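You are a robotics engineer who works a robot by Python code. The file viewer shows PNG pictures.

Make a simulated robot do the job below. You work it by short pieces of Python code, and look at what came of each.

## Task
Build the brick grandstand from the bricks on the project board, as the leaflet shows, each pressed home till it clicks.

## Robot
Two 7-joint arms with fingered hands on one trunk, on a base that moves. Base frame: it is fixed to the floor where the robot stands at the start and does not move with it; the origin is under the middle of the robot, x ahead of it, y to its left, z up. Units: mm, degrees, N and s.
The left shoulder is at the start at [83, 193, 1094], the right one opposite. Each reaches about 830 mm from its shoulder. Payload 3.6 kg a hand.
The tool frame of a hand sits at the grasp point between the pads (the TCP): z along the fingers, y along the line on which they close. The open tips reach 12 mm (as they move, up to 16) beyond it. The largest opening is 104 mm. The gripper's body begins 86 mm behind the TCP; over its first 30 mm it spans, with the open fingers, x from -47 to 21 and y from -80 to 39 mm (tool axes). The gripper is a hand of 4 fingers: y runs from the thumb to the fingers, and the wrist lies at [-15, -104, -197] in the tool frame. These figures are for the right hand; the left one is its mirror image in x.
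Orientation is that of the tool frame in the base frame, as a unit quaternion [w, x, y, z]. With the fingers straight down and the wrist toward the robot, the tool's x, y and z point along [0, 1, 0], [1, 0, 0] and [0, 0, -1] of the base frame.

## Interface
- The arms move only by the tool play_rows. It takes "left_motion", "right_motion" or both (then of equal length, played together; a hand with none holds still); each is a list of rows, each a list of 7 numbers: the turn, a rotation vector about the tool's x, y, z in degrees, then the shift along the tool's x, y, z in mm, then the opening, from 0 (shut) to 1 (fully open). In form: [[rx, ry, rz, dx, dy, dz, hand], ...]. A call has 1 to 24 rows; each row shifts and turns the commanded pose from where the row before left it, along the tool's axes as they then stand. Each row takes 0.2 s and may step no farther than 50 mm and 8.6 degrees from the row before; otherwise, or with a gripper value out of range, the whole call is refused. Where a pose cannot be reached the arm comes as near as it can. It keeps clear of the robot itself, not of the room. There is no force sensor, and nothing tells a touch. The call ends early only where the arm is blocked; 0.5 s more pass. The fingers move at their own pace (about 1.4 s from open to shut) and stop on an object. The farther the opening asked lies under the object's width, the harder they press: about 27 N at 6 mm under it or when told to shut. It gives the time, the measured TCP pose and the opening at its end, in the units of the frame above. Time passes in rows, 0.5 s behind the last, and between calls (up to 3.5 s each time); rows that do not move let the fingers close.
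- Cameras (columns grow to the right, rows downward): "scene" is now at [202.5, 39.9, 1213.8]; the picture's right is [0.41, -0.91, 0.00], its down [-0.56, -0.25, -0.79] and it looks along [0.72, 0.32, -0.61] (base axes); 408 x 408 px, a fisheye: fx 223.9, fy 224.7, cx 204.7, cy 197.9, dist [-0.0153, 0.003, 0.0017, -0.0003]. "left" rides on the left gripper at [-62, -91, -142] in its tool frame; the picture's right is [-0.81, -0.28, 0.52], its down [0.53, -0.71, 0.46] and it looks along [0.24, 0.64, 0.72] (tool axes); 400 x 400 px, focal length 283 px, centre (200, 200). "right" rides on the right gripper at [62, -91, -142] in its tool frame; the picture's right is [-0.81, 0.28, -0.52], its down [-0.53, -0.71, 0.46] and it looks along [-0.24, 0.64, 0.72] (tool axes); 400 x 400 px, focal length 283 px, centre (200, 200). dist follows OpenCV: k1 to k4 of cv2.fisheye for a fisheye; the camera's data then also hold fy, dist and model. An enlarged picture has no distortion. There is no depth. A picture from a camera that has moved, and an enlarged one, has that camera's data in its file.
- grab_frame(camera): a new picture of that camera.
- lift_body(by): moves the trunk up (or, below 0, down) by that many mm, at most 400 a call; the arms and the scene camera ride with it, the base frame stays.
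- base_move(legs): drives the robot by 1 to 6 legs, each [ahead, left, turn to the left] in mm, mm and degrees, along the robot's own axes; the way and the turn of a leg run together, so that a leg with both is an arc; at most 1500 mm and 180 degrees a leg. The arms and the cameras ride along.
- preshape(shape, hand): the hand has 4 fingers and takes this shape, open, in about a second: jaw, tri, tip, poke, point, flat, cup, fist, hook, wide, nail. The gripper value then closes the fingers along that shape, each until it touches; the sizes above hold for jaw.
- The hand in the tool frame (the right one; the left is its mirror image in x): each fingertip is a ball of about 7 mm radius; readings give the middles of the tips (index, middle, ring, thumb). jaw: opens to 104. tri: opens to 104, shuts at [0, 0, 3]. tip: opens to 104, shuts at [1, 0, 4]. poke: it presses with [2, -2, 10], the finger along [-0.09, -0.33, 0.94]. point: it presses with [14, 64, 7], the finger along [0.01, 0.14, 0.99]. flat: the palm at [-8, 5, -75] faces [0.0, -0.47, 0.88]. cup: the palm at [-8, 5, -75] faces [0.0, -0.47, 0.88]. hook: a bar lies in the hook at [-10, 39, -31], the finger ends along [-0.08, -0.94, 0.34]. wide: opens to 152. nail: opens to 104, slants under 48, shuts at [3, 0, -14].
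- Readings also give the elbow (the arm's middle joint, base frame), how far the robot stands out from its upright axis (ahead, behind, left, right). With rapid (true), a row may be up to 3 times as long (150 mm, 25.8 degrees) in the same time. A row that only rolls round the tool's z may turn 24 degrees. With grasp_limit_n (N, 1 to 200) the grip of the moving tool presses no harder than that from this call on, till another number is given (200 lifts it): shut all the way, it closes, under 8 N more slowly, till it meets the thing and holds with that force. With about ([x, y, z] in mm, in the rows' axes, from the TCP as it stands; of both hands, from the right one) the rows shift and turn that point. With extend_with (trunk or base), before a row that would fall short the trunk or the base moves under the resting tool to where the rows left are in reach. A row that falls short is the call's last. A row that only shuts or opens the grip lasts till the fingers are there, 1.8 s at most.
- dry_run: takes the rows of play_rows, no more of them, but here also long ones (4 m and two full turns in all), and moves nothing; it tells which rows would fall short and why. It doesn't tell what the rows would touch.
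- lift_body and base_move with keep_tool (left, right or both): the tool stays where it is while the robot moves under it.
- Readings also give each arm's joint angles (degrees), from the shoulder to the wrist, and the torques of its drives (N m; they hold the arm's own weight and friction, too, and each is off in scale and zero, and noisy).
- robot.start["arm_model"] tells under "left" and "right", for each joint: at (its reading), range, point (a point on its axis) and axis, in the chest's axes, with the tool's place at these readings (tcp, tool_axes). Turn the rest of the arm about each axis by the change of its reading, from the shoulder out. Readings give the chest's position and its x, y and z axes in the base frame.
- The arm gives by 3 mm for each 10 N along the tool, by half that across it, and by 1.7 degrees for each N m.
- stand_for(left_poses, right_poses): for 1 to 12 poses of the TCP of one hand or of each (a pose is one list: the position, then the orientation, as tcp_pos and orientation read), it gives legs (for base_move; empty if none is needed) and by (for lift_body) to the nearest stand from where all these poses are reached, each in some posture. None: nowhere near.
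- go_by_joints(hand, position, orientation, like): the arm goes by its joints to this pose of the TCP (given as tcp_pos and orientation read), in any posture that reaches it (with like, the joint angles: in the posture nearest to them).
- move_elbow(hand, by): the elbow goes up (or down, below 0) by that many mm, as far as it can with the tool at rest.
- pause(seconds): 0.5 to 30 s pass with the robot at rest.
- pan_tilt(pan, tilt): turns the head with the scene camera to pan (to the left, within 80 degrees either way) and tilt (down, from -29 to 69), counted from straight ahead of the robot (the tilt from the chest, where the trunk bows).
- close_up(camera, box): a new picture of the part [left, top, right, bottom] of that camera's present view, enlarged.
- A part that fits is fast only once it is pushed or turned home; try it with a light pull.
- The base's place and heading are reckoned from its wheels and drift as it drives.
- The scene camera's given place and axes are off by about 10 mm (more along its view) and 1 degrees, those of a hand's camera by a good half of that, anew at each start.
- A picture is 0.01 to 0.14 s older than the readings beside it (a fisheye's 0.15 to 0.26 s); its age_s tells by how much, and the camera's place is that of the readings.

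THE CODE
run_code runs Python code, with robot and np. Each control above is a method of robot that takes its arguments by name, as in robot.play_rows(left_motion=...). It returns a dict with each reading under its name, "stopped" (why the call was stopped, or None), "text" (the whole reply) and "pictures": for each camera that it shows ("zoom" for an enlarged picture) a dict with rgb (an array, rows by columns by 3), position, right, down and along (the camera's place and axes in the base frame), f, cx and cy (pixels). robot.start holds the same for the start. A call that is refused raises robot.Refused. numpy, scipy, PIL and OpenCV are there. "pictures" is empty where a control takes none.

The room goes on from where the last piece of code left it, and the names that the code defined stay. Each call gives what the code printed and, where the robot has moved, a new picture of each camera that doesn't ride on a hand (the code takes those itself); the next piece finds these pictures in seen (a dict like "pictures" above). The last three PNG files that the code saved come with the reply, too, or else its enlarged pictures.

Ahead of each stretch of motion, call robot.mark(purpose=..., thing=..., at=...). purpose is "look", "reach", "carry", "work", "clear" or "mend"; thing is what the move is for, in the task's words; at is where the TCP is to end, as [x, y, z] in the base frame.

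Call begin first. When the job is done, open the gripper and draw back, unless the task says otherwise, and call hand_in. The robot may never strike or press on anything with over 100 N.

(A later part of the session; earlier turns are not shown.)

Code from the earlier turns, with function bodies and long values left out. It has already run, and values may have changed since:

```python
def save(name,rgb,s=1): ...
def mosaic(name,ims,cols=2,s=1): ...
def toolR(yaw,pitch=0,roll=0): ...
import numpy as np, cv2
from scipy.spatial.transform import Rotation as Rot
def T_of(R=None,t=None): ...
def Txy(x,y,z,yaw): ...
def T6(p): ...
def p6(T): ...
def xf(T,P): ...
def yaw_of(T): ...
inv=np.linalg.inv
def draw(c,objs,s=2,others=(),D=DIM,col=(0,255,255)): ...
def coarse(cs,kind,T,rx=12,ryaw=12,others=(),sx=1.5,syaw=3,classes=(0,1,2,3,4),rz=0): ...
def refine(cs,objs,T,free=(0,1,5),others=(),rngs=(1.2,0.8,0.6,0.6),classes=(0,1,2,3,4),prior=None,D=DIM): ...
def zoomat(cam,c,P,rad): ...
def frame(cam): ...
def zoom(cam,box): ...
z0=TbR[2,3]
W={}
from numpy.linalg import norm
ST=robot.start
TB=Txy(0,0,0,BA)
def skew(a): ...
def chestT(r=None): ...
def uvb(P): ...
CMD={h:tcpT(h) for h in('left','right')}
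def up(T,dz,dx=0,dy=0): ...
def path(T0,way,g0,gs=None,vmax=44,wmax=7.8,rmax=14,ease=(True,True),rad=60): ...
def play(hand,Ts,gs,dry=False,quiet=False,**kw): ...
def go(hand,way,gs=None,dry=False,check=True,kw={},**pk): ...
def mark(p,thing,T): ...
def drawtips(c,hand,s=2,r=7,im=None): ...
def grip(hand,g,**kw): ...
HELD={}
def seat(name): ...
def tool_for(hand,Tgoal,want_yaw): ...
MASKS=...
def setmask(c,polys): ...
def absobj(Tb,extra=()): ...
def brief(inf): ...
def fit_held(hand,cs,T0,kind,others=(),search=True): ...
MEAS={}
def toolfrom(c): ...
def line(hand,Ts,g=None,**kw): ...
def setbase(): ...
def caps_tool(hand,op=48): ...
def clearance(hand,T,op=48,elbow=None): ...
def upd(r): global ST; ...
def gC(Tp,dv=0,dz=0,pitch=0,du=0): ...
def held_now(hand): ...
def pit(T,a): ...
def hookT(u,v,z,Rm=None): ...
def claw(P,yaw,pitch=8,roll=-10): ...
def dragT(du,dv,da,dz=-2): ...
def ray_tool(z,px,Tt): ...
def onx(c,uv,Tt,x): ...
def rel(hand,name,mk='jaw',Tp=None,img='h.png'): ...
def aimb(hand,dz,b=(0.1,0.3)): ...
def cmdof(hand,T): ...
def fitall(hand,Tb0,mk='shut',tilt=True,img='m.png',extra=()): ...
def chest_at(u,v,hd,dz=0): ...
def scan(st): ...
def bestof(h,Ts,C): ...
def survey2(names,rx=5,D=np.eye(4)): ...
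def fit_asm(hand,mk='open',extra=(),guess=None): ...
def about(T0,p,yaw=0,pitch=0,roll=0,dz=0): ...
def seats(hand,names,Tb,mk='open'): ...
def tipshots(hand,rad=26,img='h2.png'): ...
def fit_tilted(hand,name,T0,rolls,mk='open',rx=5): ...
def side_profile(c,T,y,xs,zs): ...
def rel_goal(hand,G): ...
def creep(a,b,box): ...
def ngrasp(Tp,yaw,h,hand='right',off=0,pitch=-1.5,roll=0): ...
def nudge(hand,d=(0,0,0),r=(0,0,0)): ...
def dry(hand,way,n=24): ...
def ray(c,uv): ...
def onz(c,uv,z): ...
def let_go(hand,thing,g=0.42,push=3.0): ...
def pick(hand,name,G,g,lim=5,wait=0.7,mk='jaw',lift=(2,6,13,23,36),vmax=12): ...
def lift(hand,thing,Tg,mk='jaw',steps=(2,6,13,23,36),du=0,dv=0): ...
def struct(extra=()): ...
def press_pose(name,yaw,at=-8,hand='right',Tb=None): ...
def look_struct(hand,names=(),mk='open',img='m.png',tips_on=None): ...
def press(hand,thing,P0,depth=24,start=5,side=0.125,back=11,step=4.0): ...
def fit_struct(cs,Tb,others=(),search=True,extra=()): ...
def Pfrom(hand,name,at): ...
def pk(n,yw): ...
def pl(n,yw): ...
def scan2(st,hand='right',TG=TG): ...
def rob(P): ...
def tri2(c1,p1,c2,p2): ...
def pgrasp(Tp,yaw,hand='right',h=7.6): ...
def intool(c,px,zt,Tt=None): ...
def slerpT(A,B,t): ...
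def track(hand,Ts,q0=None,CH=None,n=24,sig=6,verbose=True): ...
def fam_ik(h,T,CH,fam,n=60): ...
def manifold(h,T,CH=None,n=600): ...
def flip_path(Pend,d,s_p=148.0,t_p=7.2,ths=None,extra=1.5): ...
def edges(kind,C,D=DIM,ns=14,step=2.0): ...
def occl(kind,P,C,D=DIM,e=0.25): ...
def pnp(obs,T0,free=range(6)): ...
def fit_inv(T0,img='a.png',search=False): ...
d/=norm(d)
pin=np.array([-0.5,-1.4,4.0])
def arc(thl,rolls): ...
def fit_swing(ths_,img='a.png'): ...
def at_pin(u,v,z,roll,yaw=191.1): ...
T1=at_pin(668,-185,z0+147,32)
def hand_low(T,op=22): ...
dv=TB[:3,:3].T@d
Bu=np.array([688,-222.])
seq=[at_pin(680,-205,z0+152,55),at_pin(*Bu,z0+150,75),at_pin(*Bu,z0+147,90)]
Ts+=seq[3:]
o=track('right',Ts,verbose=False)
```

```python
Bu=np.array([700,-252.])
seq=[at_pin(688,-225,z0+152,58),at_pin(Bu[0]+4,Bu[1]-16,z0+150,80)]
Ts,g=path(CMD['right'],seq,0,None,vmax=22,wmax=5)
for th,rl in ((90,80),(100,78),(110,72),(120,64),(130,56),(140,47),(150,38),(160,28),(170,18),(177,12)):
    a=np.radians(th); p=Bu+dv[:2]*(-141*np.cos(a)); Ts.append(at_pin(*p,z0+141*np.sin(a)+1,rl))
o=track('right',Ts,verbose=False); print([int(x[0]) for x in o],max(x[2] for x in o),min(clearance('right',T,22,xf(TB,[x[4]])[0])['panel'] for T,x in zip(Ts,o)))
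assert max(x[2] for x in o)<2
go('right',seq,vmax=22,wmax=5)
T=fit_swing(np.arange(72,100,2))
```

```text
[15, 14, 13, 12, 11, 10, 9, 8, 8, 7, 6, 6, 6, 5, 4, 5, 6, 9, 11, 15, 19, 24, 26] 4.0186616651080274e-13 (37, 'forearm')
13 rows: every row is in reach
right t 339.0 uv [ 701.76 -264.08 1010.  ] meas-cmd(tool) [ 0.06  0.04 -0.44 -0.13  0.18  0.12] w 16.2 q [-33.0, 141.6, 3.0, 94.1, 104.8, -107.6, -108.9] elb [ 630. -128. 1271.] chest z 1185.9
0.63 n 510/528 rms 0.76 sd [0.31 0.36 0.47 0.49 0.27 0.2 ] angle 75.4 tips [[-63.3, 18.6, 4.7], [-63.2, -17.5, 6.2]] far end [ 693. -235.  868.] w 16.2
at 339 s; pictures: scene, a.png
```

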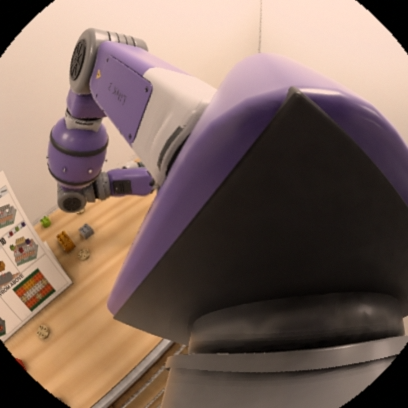

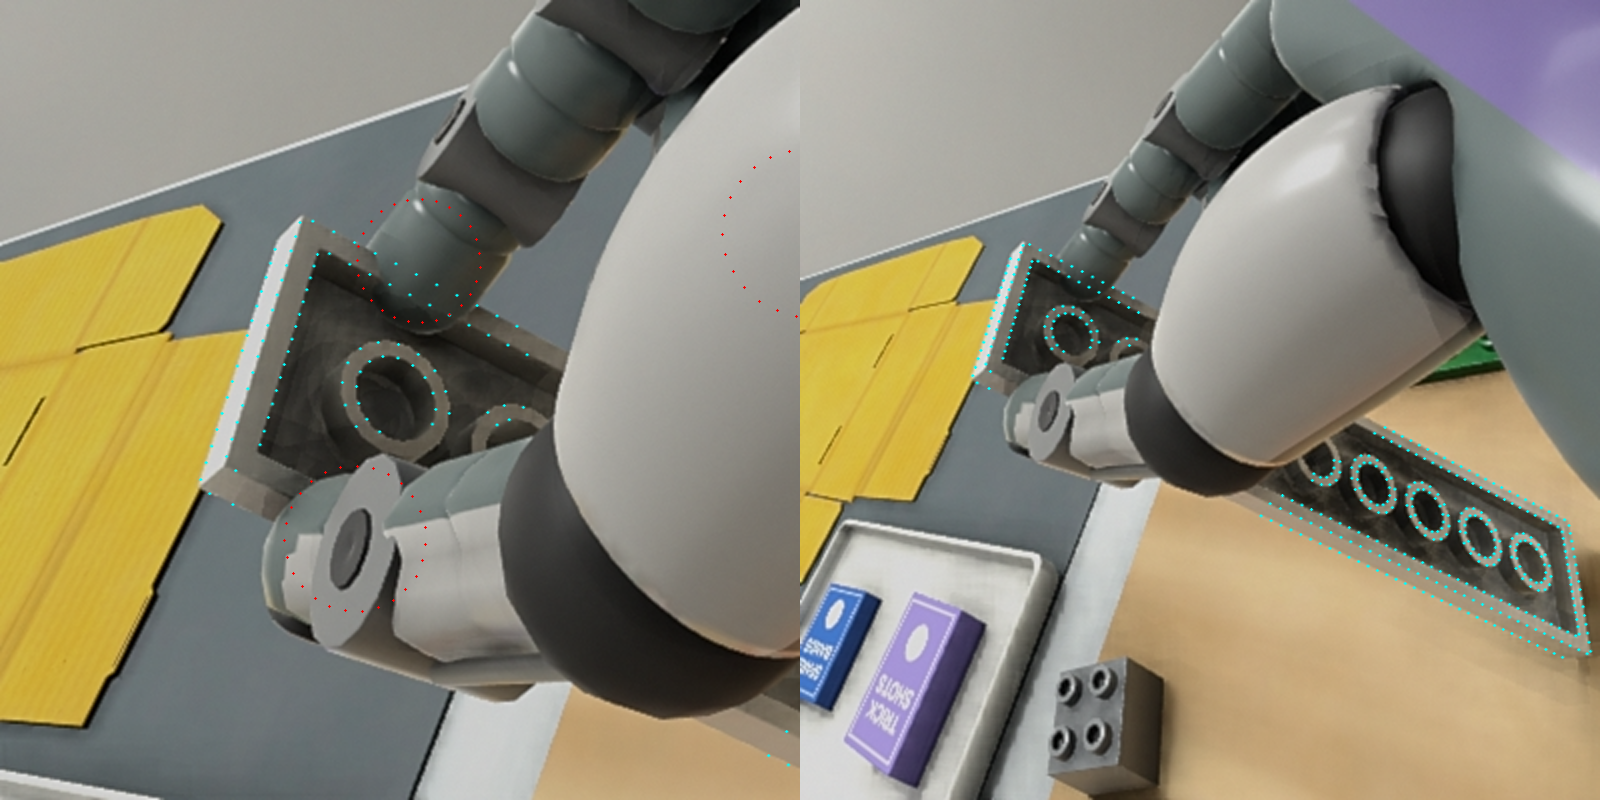

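```python
d=T[:3,0].copy(); d[2]=0; print(np.degrees(np.arctan2(*(TB[:3,:3].T@d)[[1,0]])))
d=TB[:3,:3]@np.array([np.cos(np.radians(102.5)),np.sin(np.radians(102.5)),0])
low=xf(T,[[79.85,s_*15.85,0] for s_ in (1,-1)])[:,2]-z0; print('low corners',low)
Tc0=CMD['right'].copy(); p0=xf(Tc0,[pin])[0]-[0,0,low.mean()+1.5]; th0=75.4
def arc(thl,rolls):
    P=flip_path(np.zeros(3),d,s_p=143,t_p=9.2,ths=[th0]+list(thl),extra=0); out=[]
    for p,rl in zip(P[1:],rolls):
        R_=Tc0[:3,:3]@Rot.from_euler('y',rl-80,degrees=True).as_matrix(); out.append(T_of(R_,p0+p-P[0]-R_@pin))
    return out
A1=arc([75.4,75.4,78,83,89,95,100,104],[80]*8); A1[0]=up(A1[0],4)
print(uvb([a[:3,3] for a in A1]).round(1))
play('right',A1,[0]*len(A1),dry=True)
line('right',A1)
T=fit_swing(np.arange(66,116,2))
```

```text
109.8449855324143
low corners [9.31 8.28]
[[ 701.9 -264.5 1003.6]
 [ 701.9 -264.5  999.6]
 [ 700.5 -258.3 1000.8]
 [ 697.8 -246.2 1002.4]
 [ 694.6 -231.6 1002.9]
 [ 691.3 -217.  1002.4]
 [ 688.7 -204.9 1000.8]
 [ 686.6 -195.3  998.8]]
8 rows: every row is in reach
right t 341.0 uv [ 685.79 -192.58  997.9 ] meas-cmd(tool) [-1.4   0.21 -2.63 -0.13  0.18  0.12] w 16.1 q [-39.1, 145.4, 13.8, 94.9, 111.4, -112.4, -100.5] elb [ 641.  -97. 1258.] chest z 1186.6
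0.49 n 514/554 rms 0.82 sd [0.82 0.5  0.51 0.39 0.21 0.21] angle 103.1 tips [[-60.1, 18.3, 4.8], [-61.5, -18.0, 5.7]] far end [ 694. -234.  860.] w 16.1
at 341 s; pictures: scene, a.png
```

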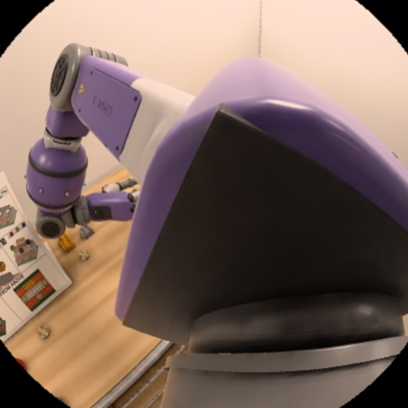

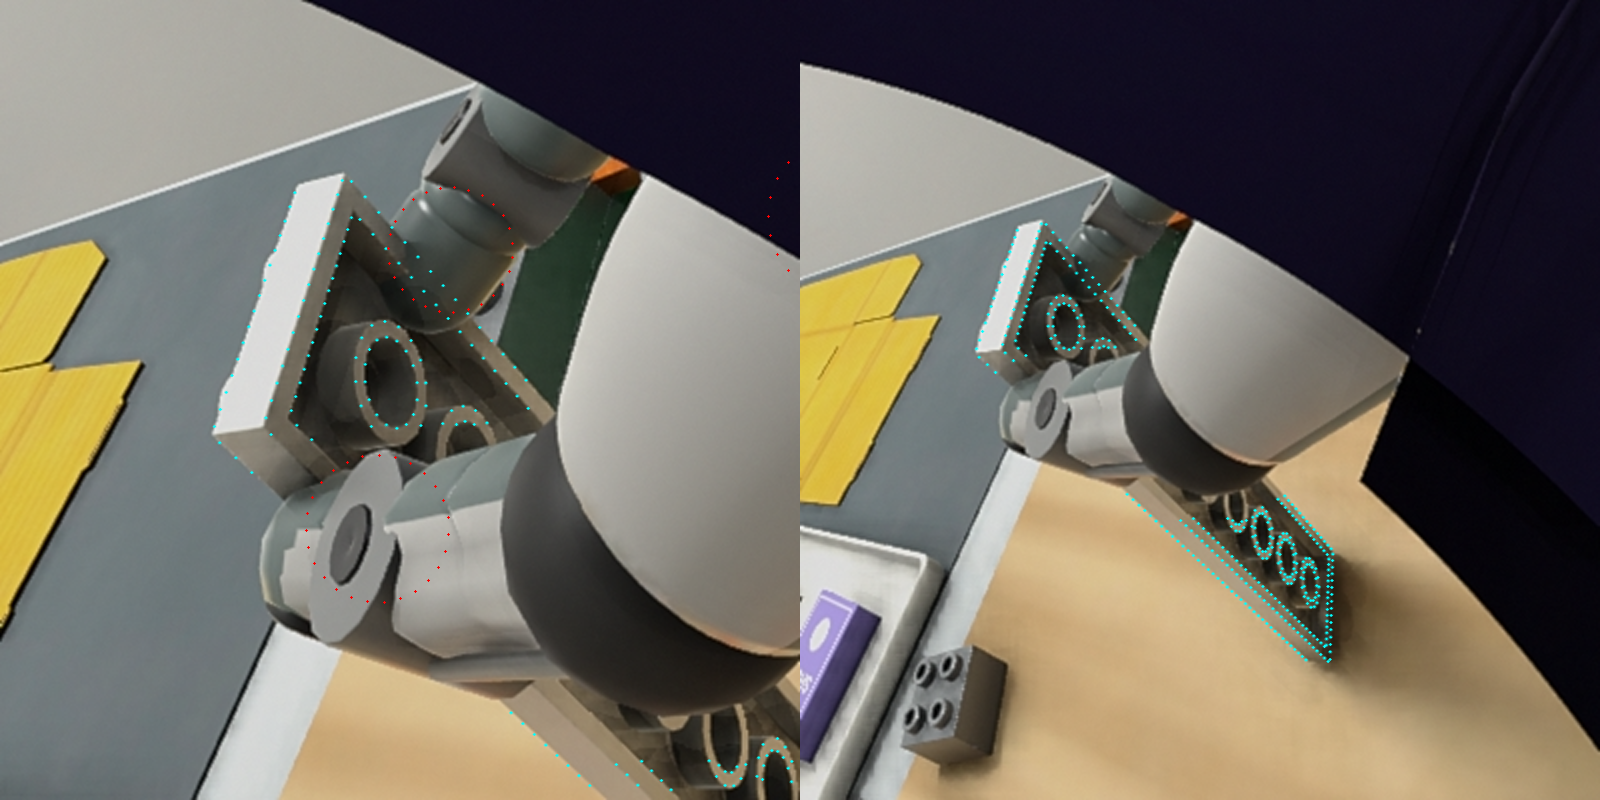

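```python
Tc0=CMD['right'].copy(); p0=xf(Tc0,[pin])[0]+[0,0,0.5]; th0=103.1
def arc(thl,rolls):
    P=flip_path(np.zeros(3),d,s_p=140.7,t_p=9.1,ths=[th0]+list(thl),extra=0); out=[]
    for p,rl in zip(P[1:],rolls):
        R_=Tc0[:3,:3]@Rot.from_euler('y',rl-80,degrees=True).as_matrix(); out.append(T_of(R_,p0+p-P[0]-R_@pin))
    return out
A1=arc([107,113,120,127,134,141,148,155,161,166,169],[78,74,69,64,58,52,46,40,35,31,29])
print(uvb([a[:3,3] for a in A1[-2:]]).round(1),hand_low(A1[-1]))
play('right',A1,[0]*len(A1),dry=True)
line('right',A1)
c0=frame('right'); Tt=toolfrom(c0); z=zoomat('right',c0,xf(Tt,[[10,0,4]])[0],50); mosaic('a.png',[drawtips(z,'right'),cv2.resize(c0['rgb'],(800,800))],2,1); print(ST['right_fingertips'])
```

```text
[[664.2 -94.6 899.6]
 [663.8 -93.1 892.5]] (45, 'ring')
11 rows: every row is in reach
right t 343.6 uv [665.46 -92.29 890.7 ] meas-cmd(tool) [-1.28 -1.76  1.36  0.06  0.01  0.23] w 16.2 q [-40.1, 132.8, 32.5, 99.1, 117.8, -92.0, -120.7] elb [ 630. -156. 1243.] chest z 1186.6
[[-0.3, 17.2, 5.8], [-8.7, -2.6, -50.1], [-25.0, -6.7, -57.8], [-0.3, -19.1, 2.8]]
at 344 s; pictures: scene, a.png
```

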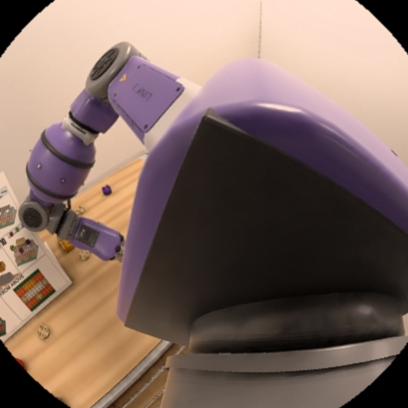

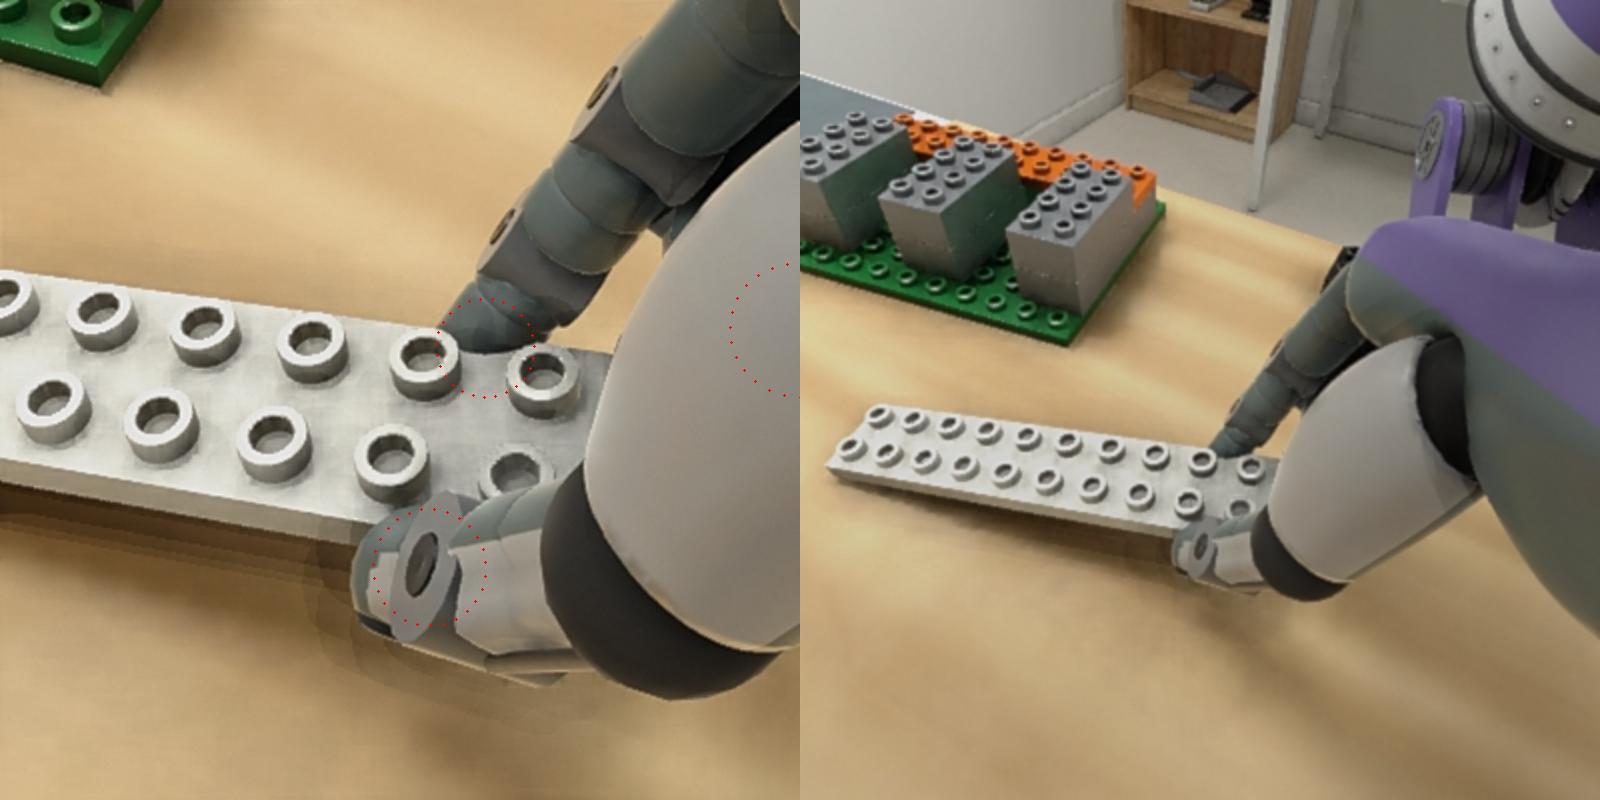

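```python
def fit_up(ths_,img='a.png',hand='right'):
    c0=frame(hand); Tt=toolfrom(c0); tp=np.array(ST[hand+'_fingertips'])[[0,3]].mean(0); P=xf(Tt,[tp])[0]
    ms=[setmask(x,MASKS['jaw'][:1]) for x in (zoomat(hand,c0,P+Tt[:3,0]*12,42),zoom(hand,[0,110,240,350]))]; best=None
    dd=-Tt[:3,0].copy(); dd[2]=0; dd/=norm(dd); R0=np.c_[dd,np.cross([0,0,1],dd),[0,0,1]]
    for th in ths_:
        R=R0@Rot.from_euler('y',-th,degrees=True).as_matrix(); T=T_of(R,P-R@[62,0.3,1.5]); T,s_=coarse(ms,'p210',T,rx=3,ryaw=6,sx=1,syaw=1,rz=1)
        if best is None or s_>best[0]: best=(s_,T)
    T,inf=refine(ms,'p210',best[1],free=range(6),rngs=(2,1.6,1.2,0.9,0.7,0.6),prior=[8,8,8,10,10,10])
    print(round(best[0],2),brief(inf),'slope',round(np.degrees(np.arcsin(T[2,0])),1),'roll',round(np.degrees(np.arcsin(T[2,1])),1),'yaw',round(yaw_of(inv(TB)@T),1),'tips',xf(inv(T)@Tt,ST[hand+'_fingertips']).round(1)[[0,3]].tolist(),'far end',uvb(xf(T,[[-79.85,0,0]]))[0].round(1),'w',ST[hand+'_grip_width'])
    mosaic(img,[drawtips(ms[0],hand,im=draw(ms[0],[('p210',T)],2)),draw(ms[1],[('p210',T)],2)],2,1); return T,inv(Tt)@T
Th,H=fit_up(np.arange(4,16,1.5))
```

```text
0.64 n 1035/1088 rms 0.68 sd [0.17 0.19 0.26 0.25 0.15 0.11] slope 10.4 roll -0.8 yaw 101.6 tips [[61.2, 18.8, 0.6], [62.6, -17.5, 2.6]] far end [ 695.3 -230.2  860.6] w 16.2
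at 344 s; pictures: a.png
```

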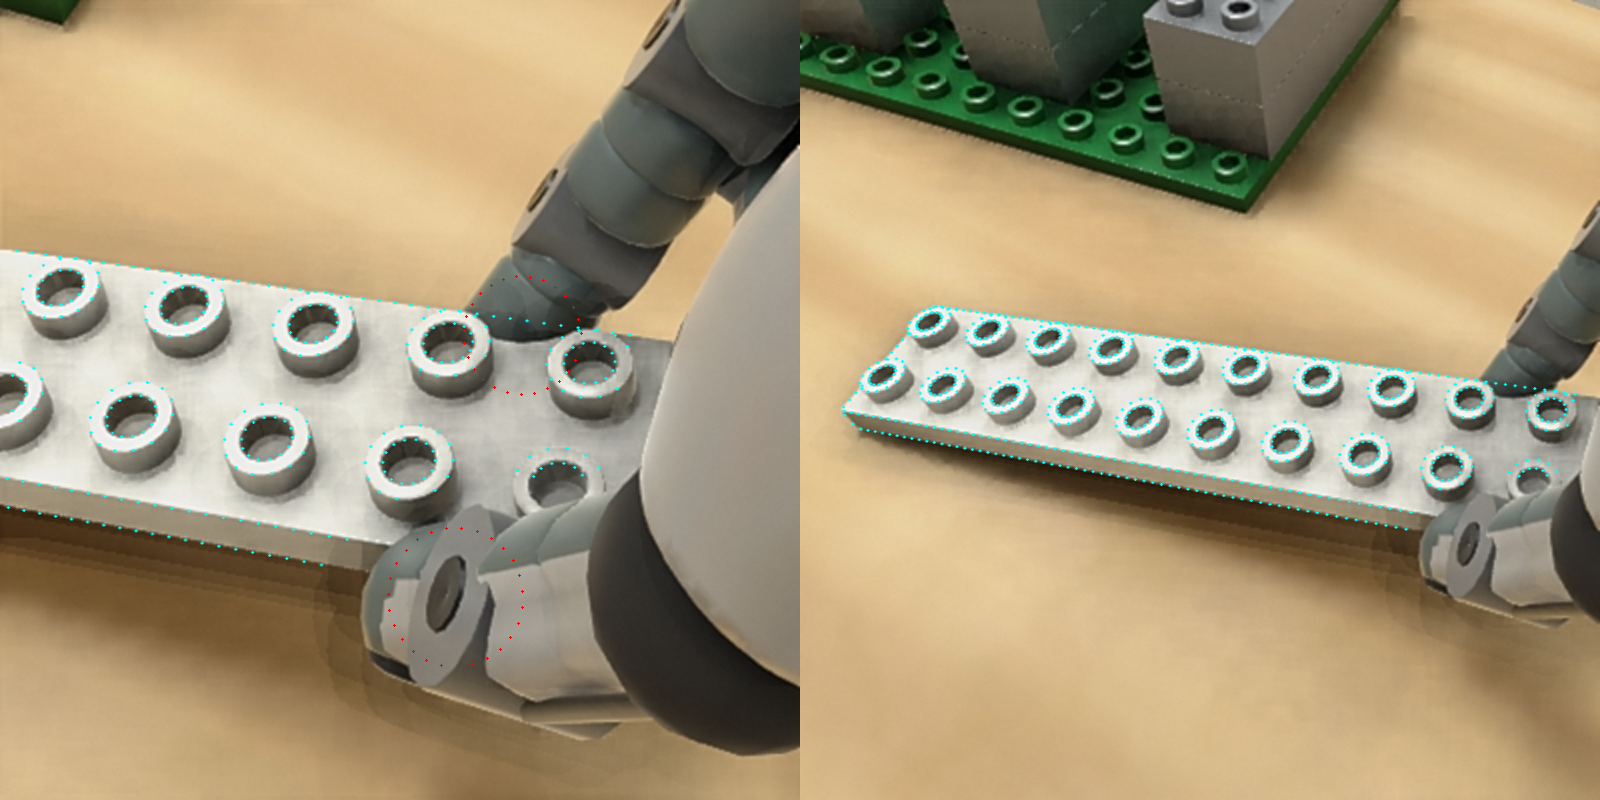

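```python
HELD['right']=('white',H)
S=W['base']@seat('white'); mark('carry','white 2x10 plate',tool_for('right',S,188))
pu=uvb(xf(CMD['right'],[pin]))[0]; print(pu)
grip('right',0,grasp_limit_n=3.5)
go('right',[at_pin(pu[0],pu[1],pu[2]+6,8)],vmax=12,wmax=4.5)
Th,H=fit_up(np.arange(-14,16,1.5))
```

```text
[665.49 -94.29 888.77]
grip 17.9 [[1.8, 15.6, 3.7], [-9.2, -3.3, -53.2], [-25.6, -6.1, -59.8], [-0.3, -19.1, 2.8]] None
8 rows: every row is in reach
right t 346.1 uv [663.88 -93.23 897.  ] meas-cmd(tool) [-1.52 -0.02  1.61 -0.03 -0.03  0.25] w 17.9 q [-34.3, 118.5, 35.0, 100.6, 119.7, -91.2, -137.1] elb [ 597. -222. 1237.] chest z 1186.6
0.66 n 980/994 rms 0.69 sd [0.07 0.15 0.2  0.26 0.17 0.12] slope 13.5 roll -1.1 yaw 103.0 tips [[62.3, 17.4, 2.5], [61.7, -17.1, 2.6]] far end [ 698.2 -227.3  859.4] w 17.9
at 346 s; pictures: scene, a.png
```

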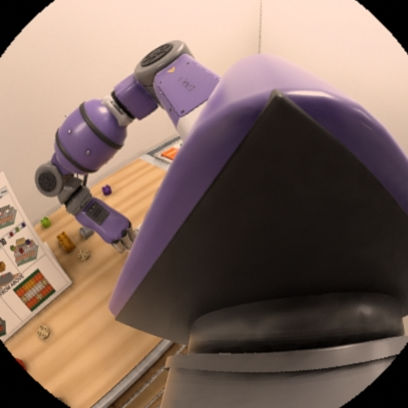

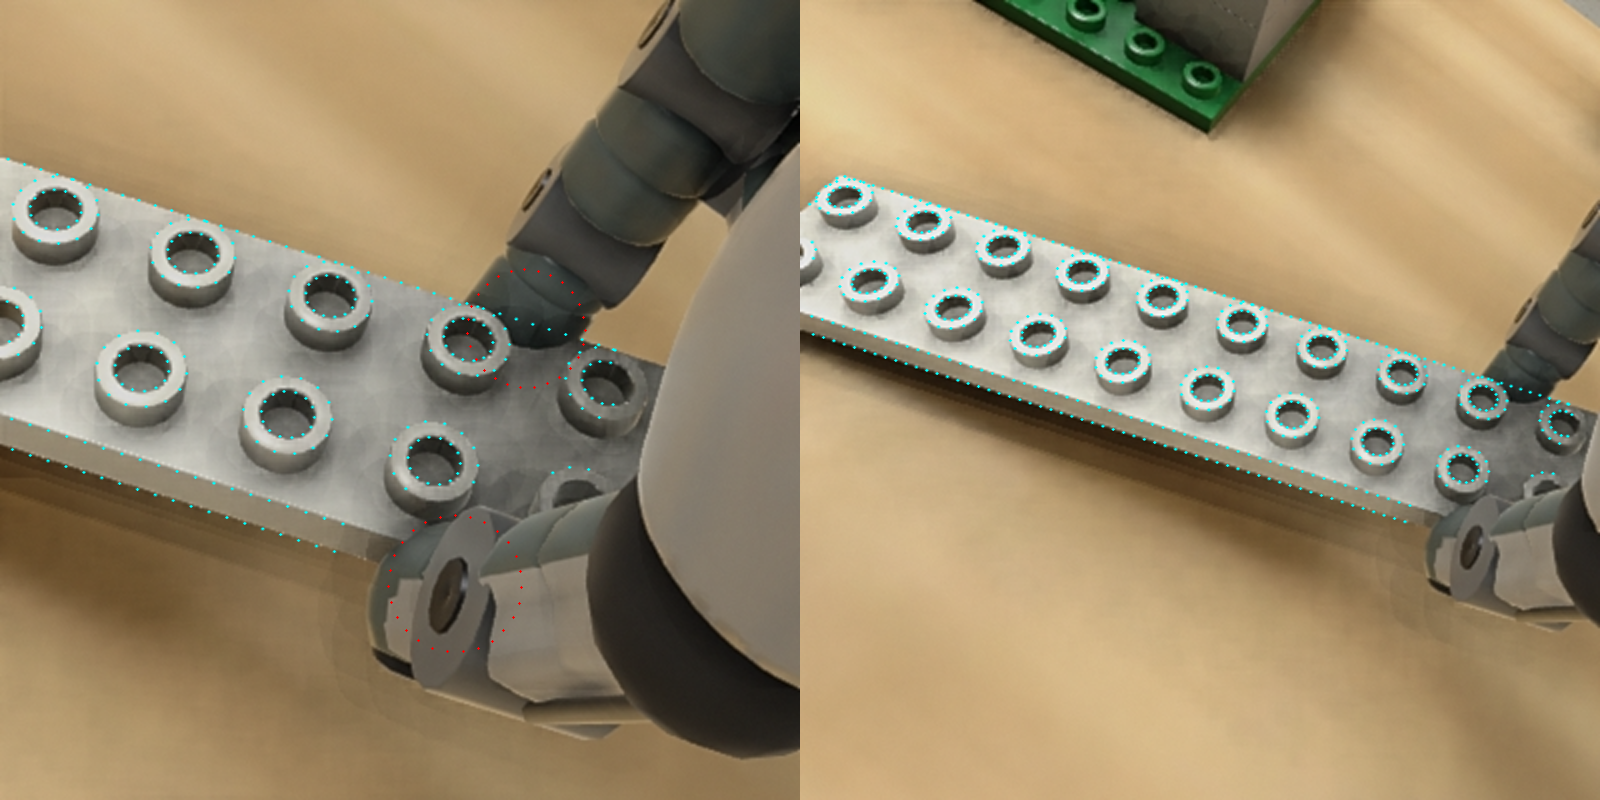

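```python
Tn=at_pin(pu[0],pu[1],pu[2]+6,-13)
Tq=at_pin(*uvb(xf(S,[[62,0,12]]))[0],-12,yaw=188); print(fam_ik('right',Tq,chestT(),list(ST['right_joint angles']))[:2])
go('right',[Tn],vmax=12,wmax=4.5)
Th,H=fit_up(np.arange(-8,16,1.5))
```

```text
(np.float64(1.8530286622190744), array([ -64.15,   70.36,   79.21,  115.65,  110.36, -108.38, -157.37]))
8 rows: every row is in reach
right t 348.2 uv [666.53 -94.76 897.8 ] meas-cmd(tool) [-0.53 -2.33  0.9   0.03 -0.02  0.22] w 17.9 q [-33.6, 107.4, 37.6, 96.3, 125.3, -91.8, -156.5] elb [ 565. -269. 1213.] chest z 1186.5
0.64 n 939/955 rms 0.62 sd [0.04 0.12 0.14 0.25 0.18 0.13] slope 13.3 roll -1.7 yaw 102.3 tips [[62.0, 17.7, 2.4], [61.7, -16.8, 2.2]] far end [ 697.5 -228.5  859.5] w 17.9
at 348 s; pictures: scene, a.png
```

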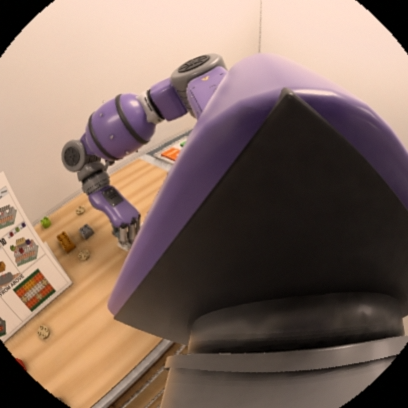

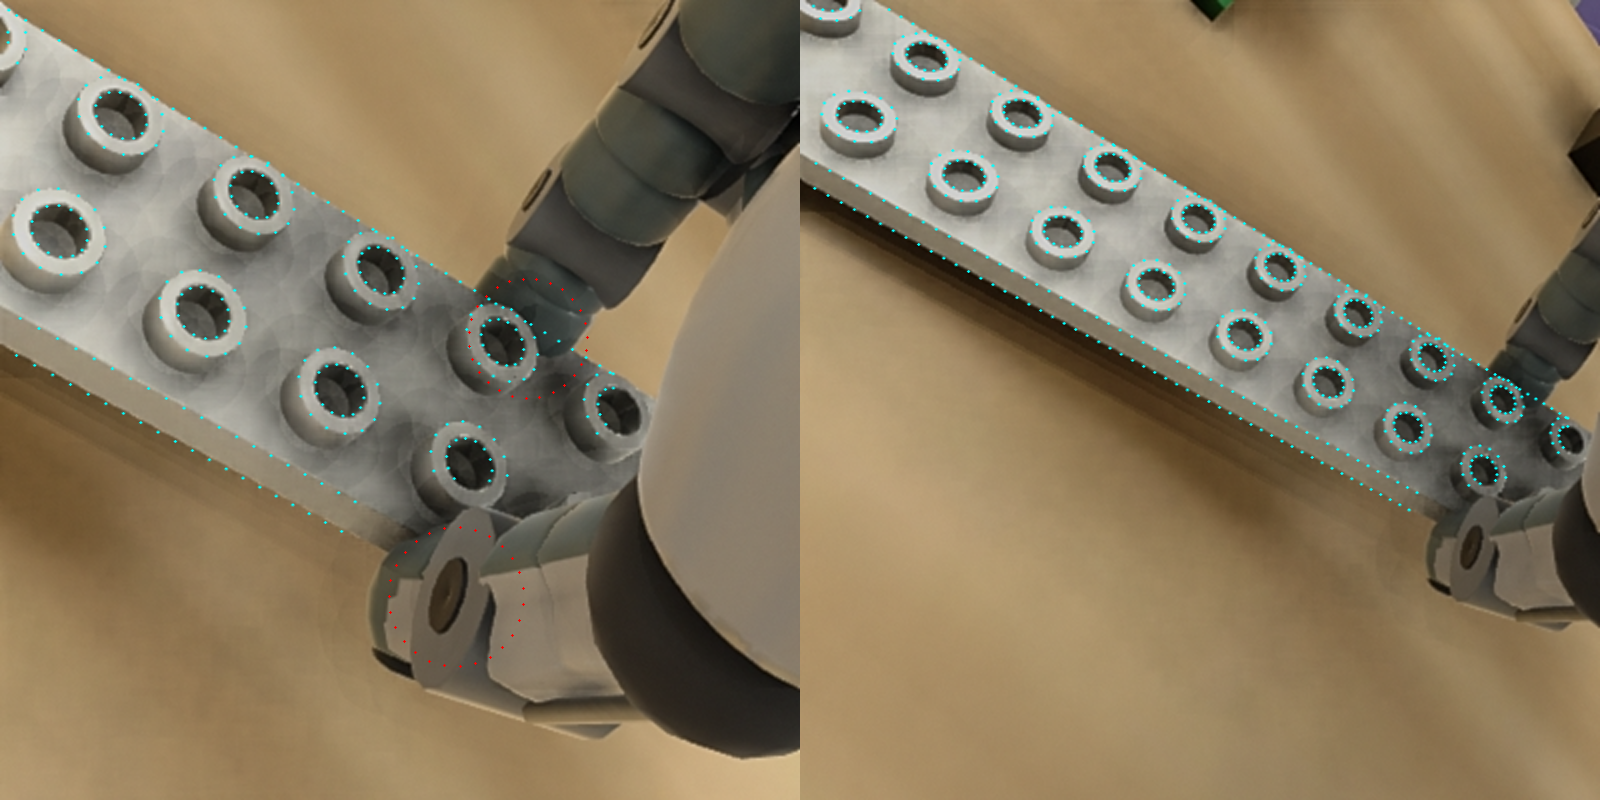

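```python
Tb=W['base']; yb=yaw_of(inv(TB)@Tb); ztop=5+38.4+4.0
def pin_on(th,yB=-72.0,L=141.7,t=2.3):
    a=np.radians(th); return uvb(xf(Tb,[[0,yB+L*np.cos(a)-t*np.sin(a),ztop+L*np.sin(a)+t*np.cos(a)]]))[0]
q_now=list(ST['right_joint angles']); CH=chestT()
for th in (90,70,50,30,10,2):
    p=pin_on(th); s=''
    for rl in (-15,0,15,30,45,60,75):
        m,q,el=fam_ik('right',at_pin(*p,rl,yaw=yb+180),CH,[-20,125,20,105,115,-100,-130],n=40); s+=' %d:%d'%(rl,m)
    print(th,p.round(),s)
```

```text
90 [ 571. -354. 1050.]  -15:-80 0:-26 15:5 30:14 45:15 60:14 75:13
70 [ 564. -306. 1042.]  -15:-36 0:1 15:12 30:15 45:15 60:14 75:12
50 [ 559. -264. 1018.]  -15:0 0:9 15:18 30:15 45:13 60:13 75:11
30 [ 554. -232.  981.]  -15:0 0:16 15:17 30:13 45:12 60:14 75:12
10 [ 552. -214.  935.]  -15:2 0:20 15:16 30:14 45:15 60:17 75:12
2 [ 552. -212.  915.]  -15:2 0:21 15:17 30:15 45:16 60:18 75:12
at 348 s; pictures: none, as the robot has not moved
```

```python
YW=yb+180
pT=pin_on(90); print(pT)
seq=[]
for th,rl in ((30,-2),(50,10),(70,21),(86,29)):
    a=np.radians(th); p=np.array([697.5,-228.5])+np.array([np.cos(np.radians(102)),np.sin(np.radians(102))])*141.7*np.cos(a); seq.append(at_pin(*p,z0+141.7*np.sin(a)+3,rl))
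seq+=[at_pin(694,-232,z0+196,30),at_pin(pT[0],pT[1],pT[2]+9,30,yaw=YW)]
Ts,g=path(CMD['right'],seq,0,None,vmax=19,wmax=4.5,rad=30); o=track('right',Ts,verbose=False); print(len(Ts),[int(x[0]) for x in o],max(x[2] for x in o))
mark('carry','white 2x10 plate',at_pin(*pin_on(2),20,yaw=YW))
go('right',seq,vmax=19,wmax=4.5,rad=30)
c0=frame('right'); save('a.png',c0['rgb'],2); print(ST['right_fingertips'])
```

```text
[ 571.13 -354.44 1049.7 ]
24 [17, 19, 18, 17, 18, 20, 20, 18, 17, 17, 16, 14, 13, 13, 14, 14, 15, 15, 15, 15, 14, 14, 14, 14] 4.183140752606411e-13
24 rows: every row is in reach
right t 353.2 uv [ 570.33 -352.33 1061.8 ] meas-cmd(tool) [-0.85 -0.89  0.21 -0.07  0.21 -0.12] w 16.2 q [43.4, 134.4, -44.6, 117.2, 108.0, -99.2, -155.0] elb [ 416. -282. 1376.] chest z 1182.8
[[-0.2, 17.1, 4.3], [-7.4, -2.9, -53.8], [-24.6, -5.8, -60.8], [-0.9, -19.2, 3.4]]
at 353 s; pictures: scene, a.png
```

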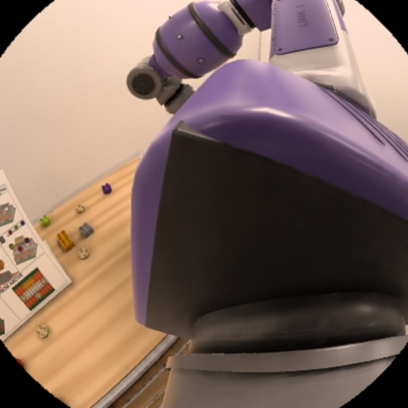

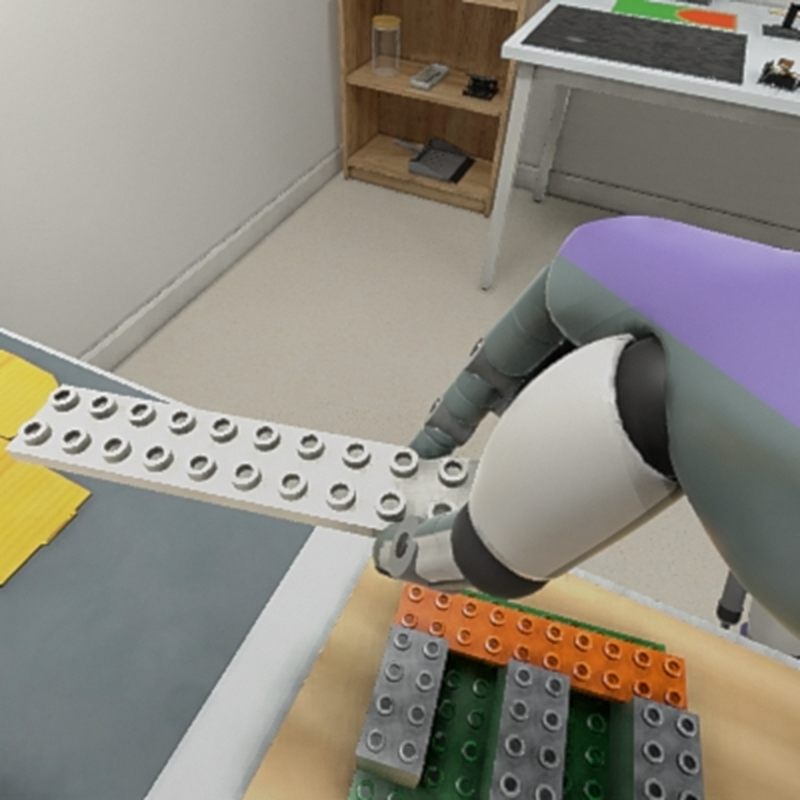

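```python
Th,H=fit_up(np.arange(-4,18,1.5)); HELD['right']=('white',H)
Tg=tool_for('right',S,188); print(p6(inv(TB@T_of(toolR(YW)))@Tg)[3:],uvb(Tg[:3,3]))
```

```text
0.6 n 913/1070 rms 0.73 sd [0.15 0.19 0.26 0.27 0.16 0.11] slope 4.5 roll 0.7 yaw 99.1 tips [[62.2, 18.7, 1.6], [62.6, -17.7, 2.4]] far end [ 593.5 -493.7 1044.2] w 16.2
[ 0.25 34.54  1.3 ] [[ 550.7  -217.49  909.46]]
at 353 s; pictures: a.png
```

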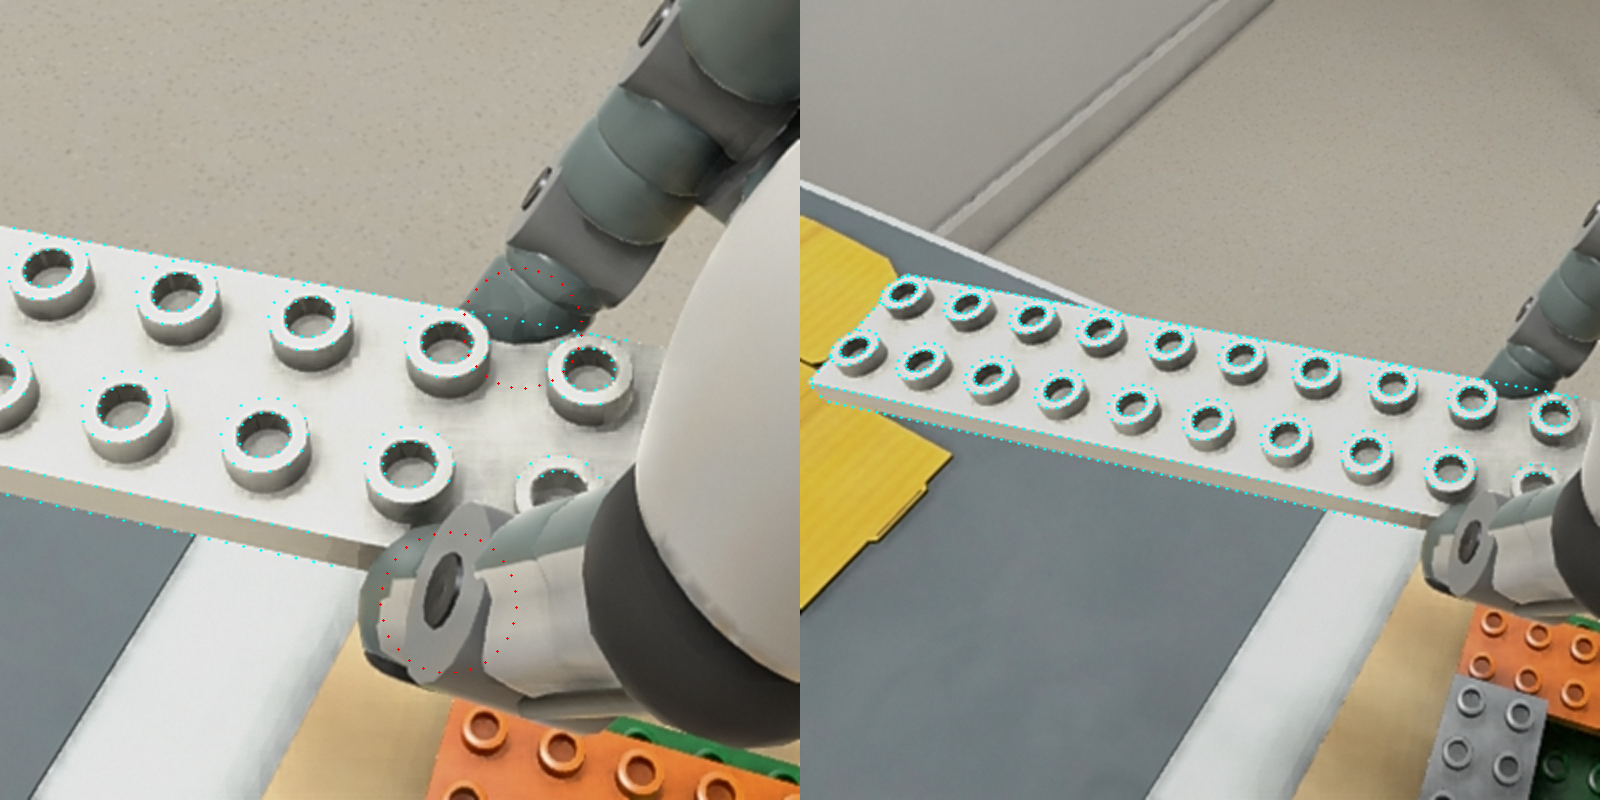

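```python
def plate_goal(Tb,dzB,slope,dx=0,dy=0,name='white'):
    return Tb@Txy(dx,dy,0,0)@seat(name)@Txy(-76,0,dzB,0)@T6([0,0,0,0,-slope,0])@Txy(76,0,0,0)
Gp=plate_goal(W['base'],12,2.5); Tg=Gp@inv(H)
go('right',[up(Tg,45),Tg],vmax=22,wmax=4,rad=30)
def meas_long(img='m.png',search=True):
    name,H=HELD['right']; c0=frame('right'); Tt=toolfrom(c0); Th=Tt@H; polys=MASKS['jaw']
    zs=[zoomat('right',c0,xf(Th,[[x,0,5]])[0],r) for x,r in ((42,48),(-40,58))]
    Th,i1=fit_held('right',[setmask(z,polys[:1]) for z in zs],Th,'p210',search=search)
    Tb,i2=fit_struct([setmask(z,polys) for z in zs],W['base'],[('p210',Th)])
    E=inv(Tb@seat(name))@Th; ends=xf(inv(Tb)@Th,[[-72,0,0],[72,0,0]])-xf(seat(name),[[-72,0,0],[72,0,0]])
    print('held',brief(i1),p6(inv(H)@inv(Tt)@Th),'\nstruct',brief(i2),p6(inv(W['base'])@Tb)); print('ERR far end',ends[0].round(2),'near end',ends[1].round(2),'roll',round(np.degrees(np.arcsin(E[2,1])),1))
    HELD['right']=(name,inv(Tt)@Th); MEAS.update(Tb=Tb,Th=Th,Tt=Tt,cmd=CMD['right'].copy())
    mosaic(img,[draw(setmask(z,polys[:1]),[('p210',Th)]+absobj(Tb),2) for z in zs[::-1]],2,1); return ends
ends=meas_long()
```

```text
12 rows: every row is in reach
right t 355.9 uv [ 549.73 -217.35  927.5 ] meas-cmd(tool) [-0.56  0.96 -0.27 -0.27  0.19  0.25] w 16.2 q [8.2, 110.7, -11.4, 128.9, 105.1, -96.6, -112.3] elb [ 530. -291. 1259.] chest z 1182.8
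held n 1011/1110 rms 0.66 sd [0.16 0.19 0.27 0.25 0.16 0.11] [ 0.15 -0.17 -1.56  0.15 -1.66 -0.01] 
struct n 1248/1348 rms 0.92 sd [0.08 0.1  0.14 0.07 0.07 0.04] [-0.4  -0.6   1.45  0.06 -0.24  0.  ]
ERR far end [-1.39  1.8   8.35] near end [-0.14  1.43 18.69] roll 0.4
at 356 s; pictures: scene, m.png
```

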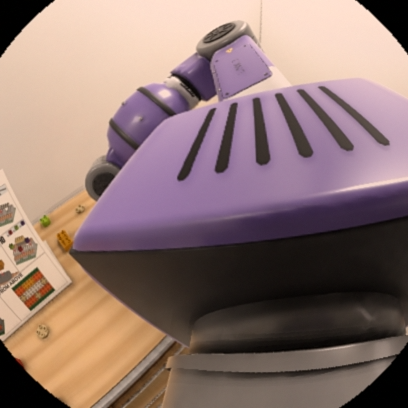

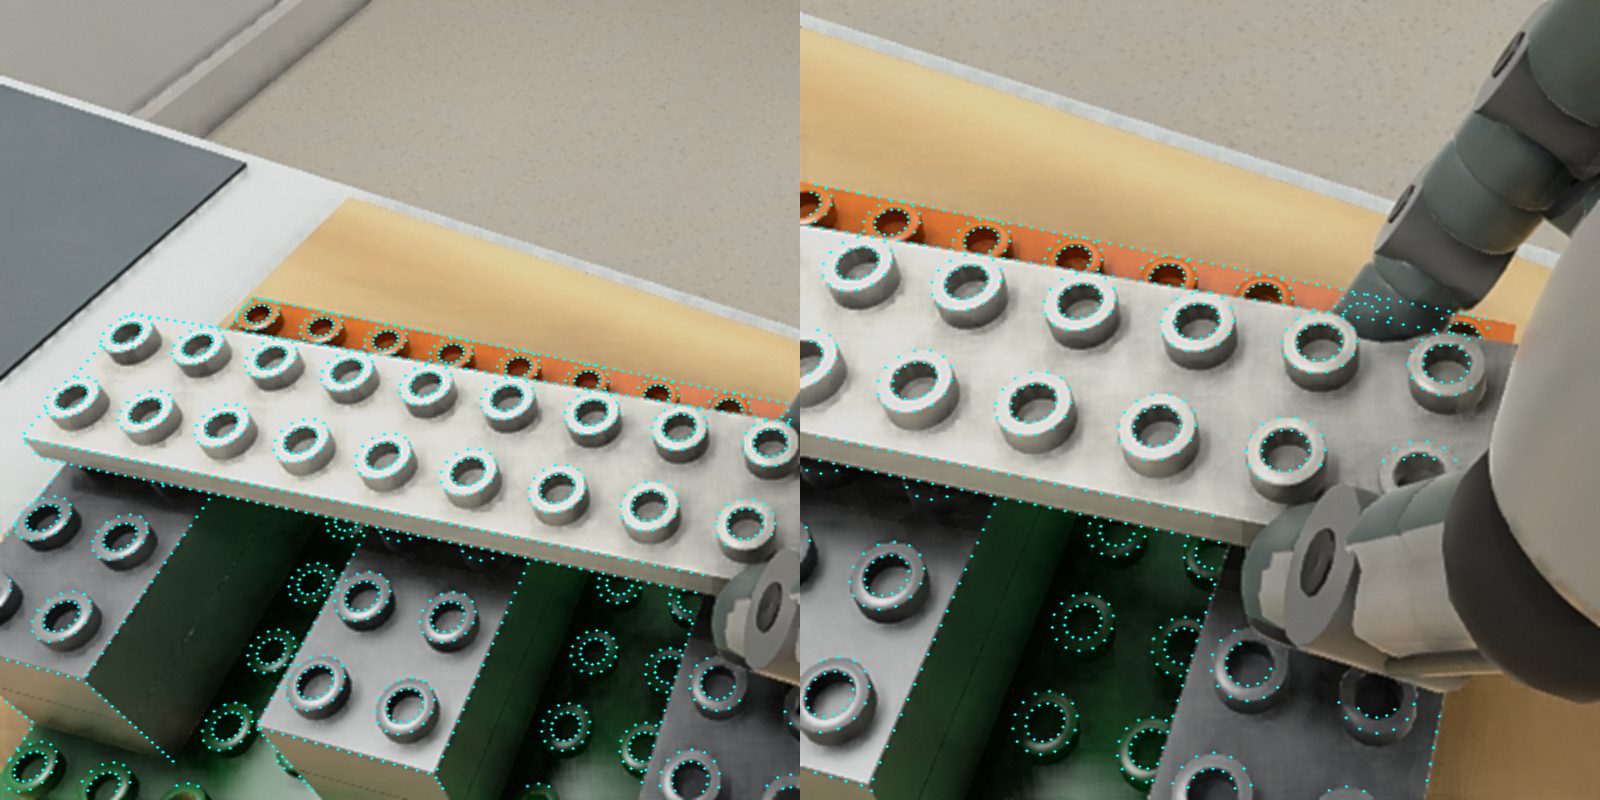

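```python
def cmd_for(Gp): return MEAS['cmd']@inv(MEAS['Tt'])@Gp@inv(HELD['right'][1])
setbase()
line('right',[cmd_for(plate_goal(MEAS['Tb'],7,3.6,0.2,0.4)),cmd_for(plate_goal(MEAS['Tb'],4.8,3.3,0.2,0.3))])
ends=meas_long()
```

```text
right t 356.7 uv [ 550.49 -217.29  921.3 ] meas-cmd(tool) [-2.14  0.64 -0.19  0.07 -0.   -0.03] w 16.2 q [5.8, 110.1, -10.0, 129.1, 103.2, -96.4, -111.4] elb [ 532. -290. 1258.] chest z 1182.8
held n 998/1101 rms 0.67 sd [0.17 0.19 0.27 0.25 0.17 0.11] [-0.    0.01  0.61  0.01  0.54 -0.02] 
struct n 1333/1430 rms 0.87 sd [0.08 0.09 0.12 0.07 0.06 0.04] [ 1.71  0.73 -2.38  0.04 -0.2   0.19]
ERR far end [1.48 0.49 5.27] near end [ 0.63  0.31 12.45] roll -0.1
at 357 s; pictures: scene, m.png
```

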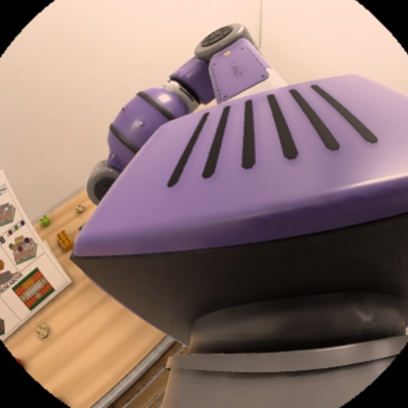

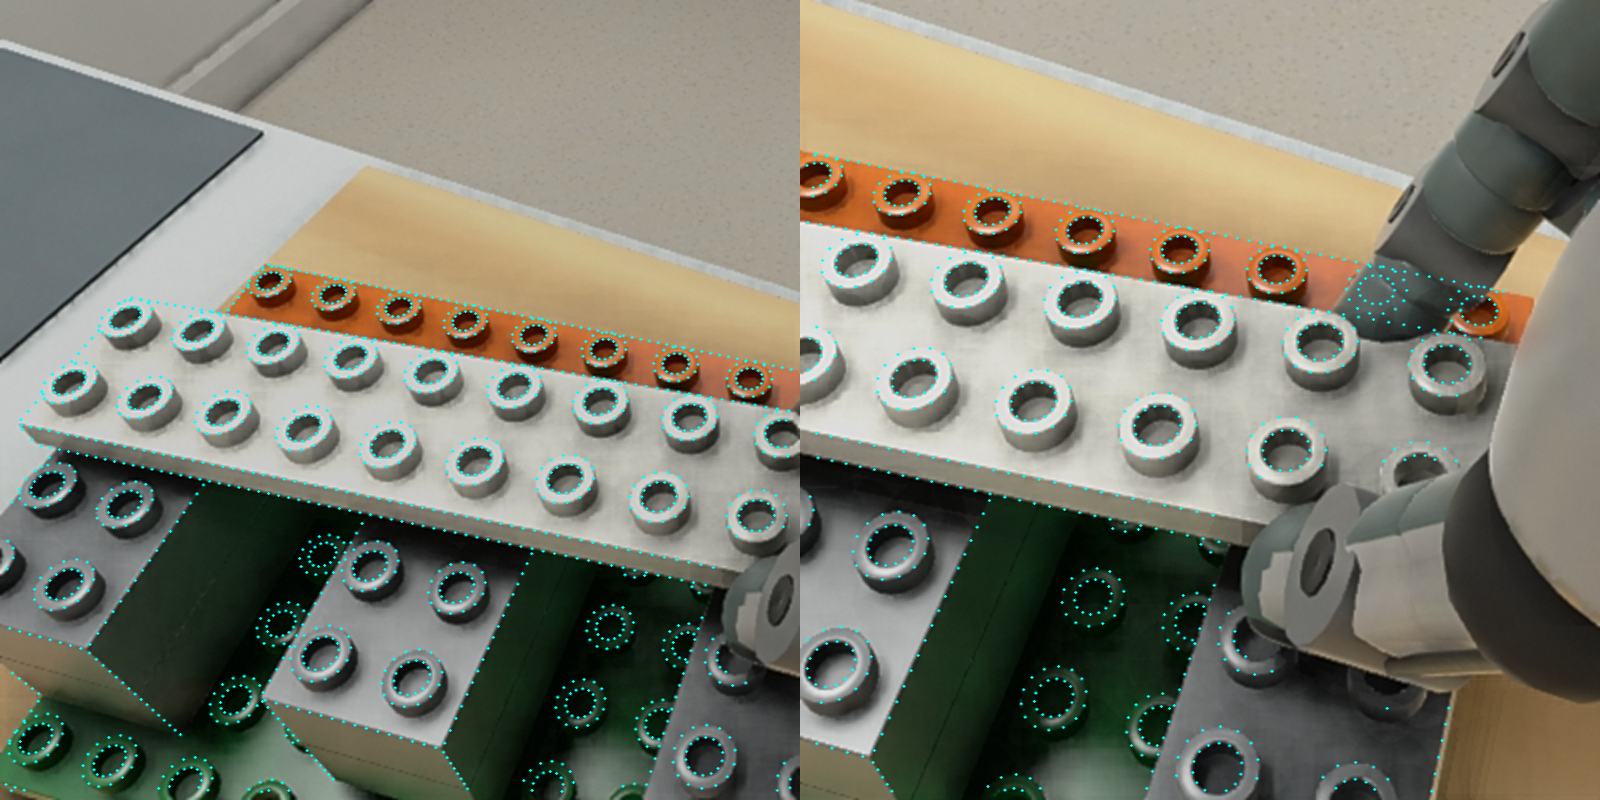

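```python
line('right',[cmd_for(plate_goal(MEAS['Tb'],4.8,3.0,0.15,0.2)),cmd_for(plate_goal(MEAS['Tb'],1.6,3.0,0.15,0.2))])
ends=meas_long()
```

```text
right t 357.4 uv [ 551.5  -217.42  920.8 ] meas-cmd(tool) [-0.8  -0.89 -2.41  0.22  0.22  0.23] w 16.3 q [5.4, 109.8, -9.7, 128.6, 103.2, -96.4, -111.2] elb [ 534. -292. 1257.] chest z 1182.9
held n 1003/1107 rms 0.66 sd [0.17 0.19 0.27 0.25 0.16 0.11] [-0.1   0.44  0.46 -0.3   0.38 -0.22] 
struct n 1325/1409 rms 0.88 sd [0.08 0.09 0.12 0.07 0.06 0.04] [ 1.66 -0.32 -2.06 -0.09 -0.21  0.19]
ERR far end [-0.31  0.44  4.45] near end [ 0.69  0.3  10.7 ] roll -0.4
at 357 s; pictures: scene, m.png
```

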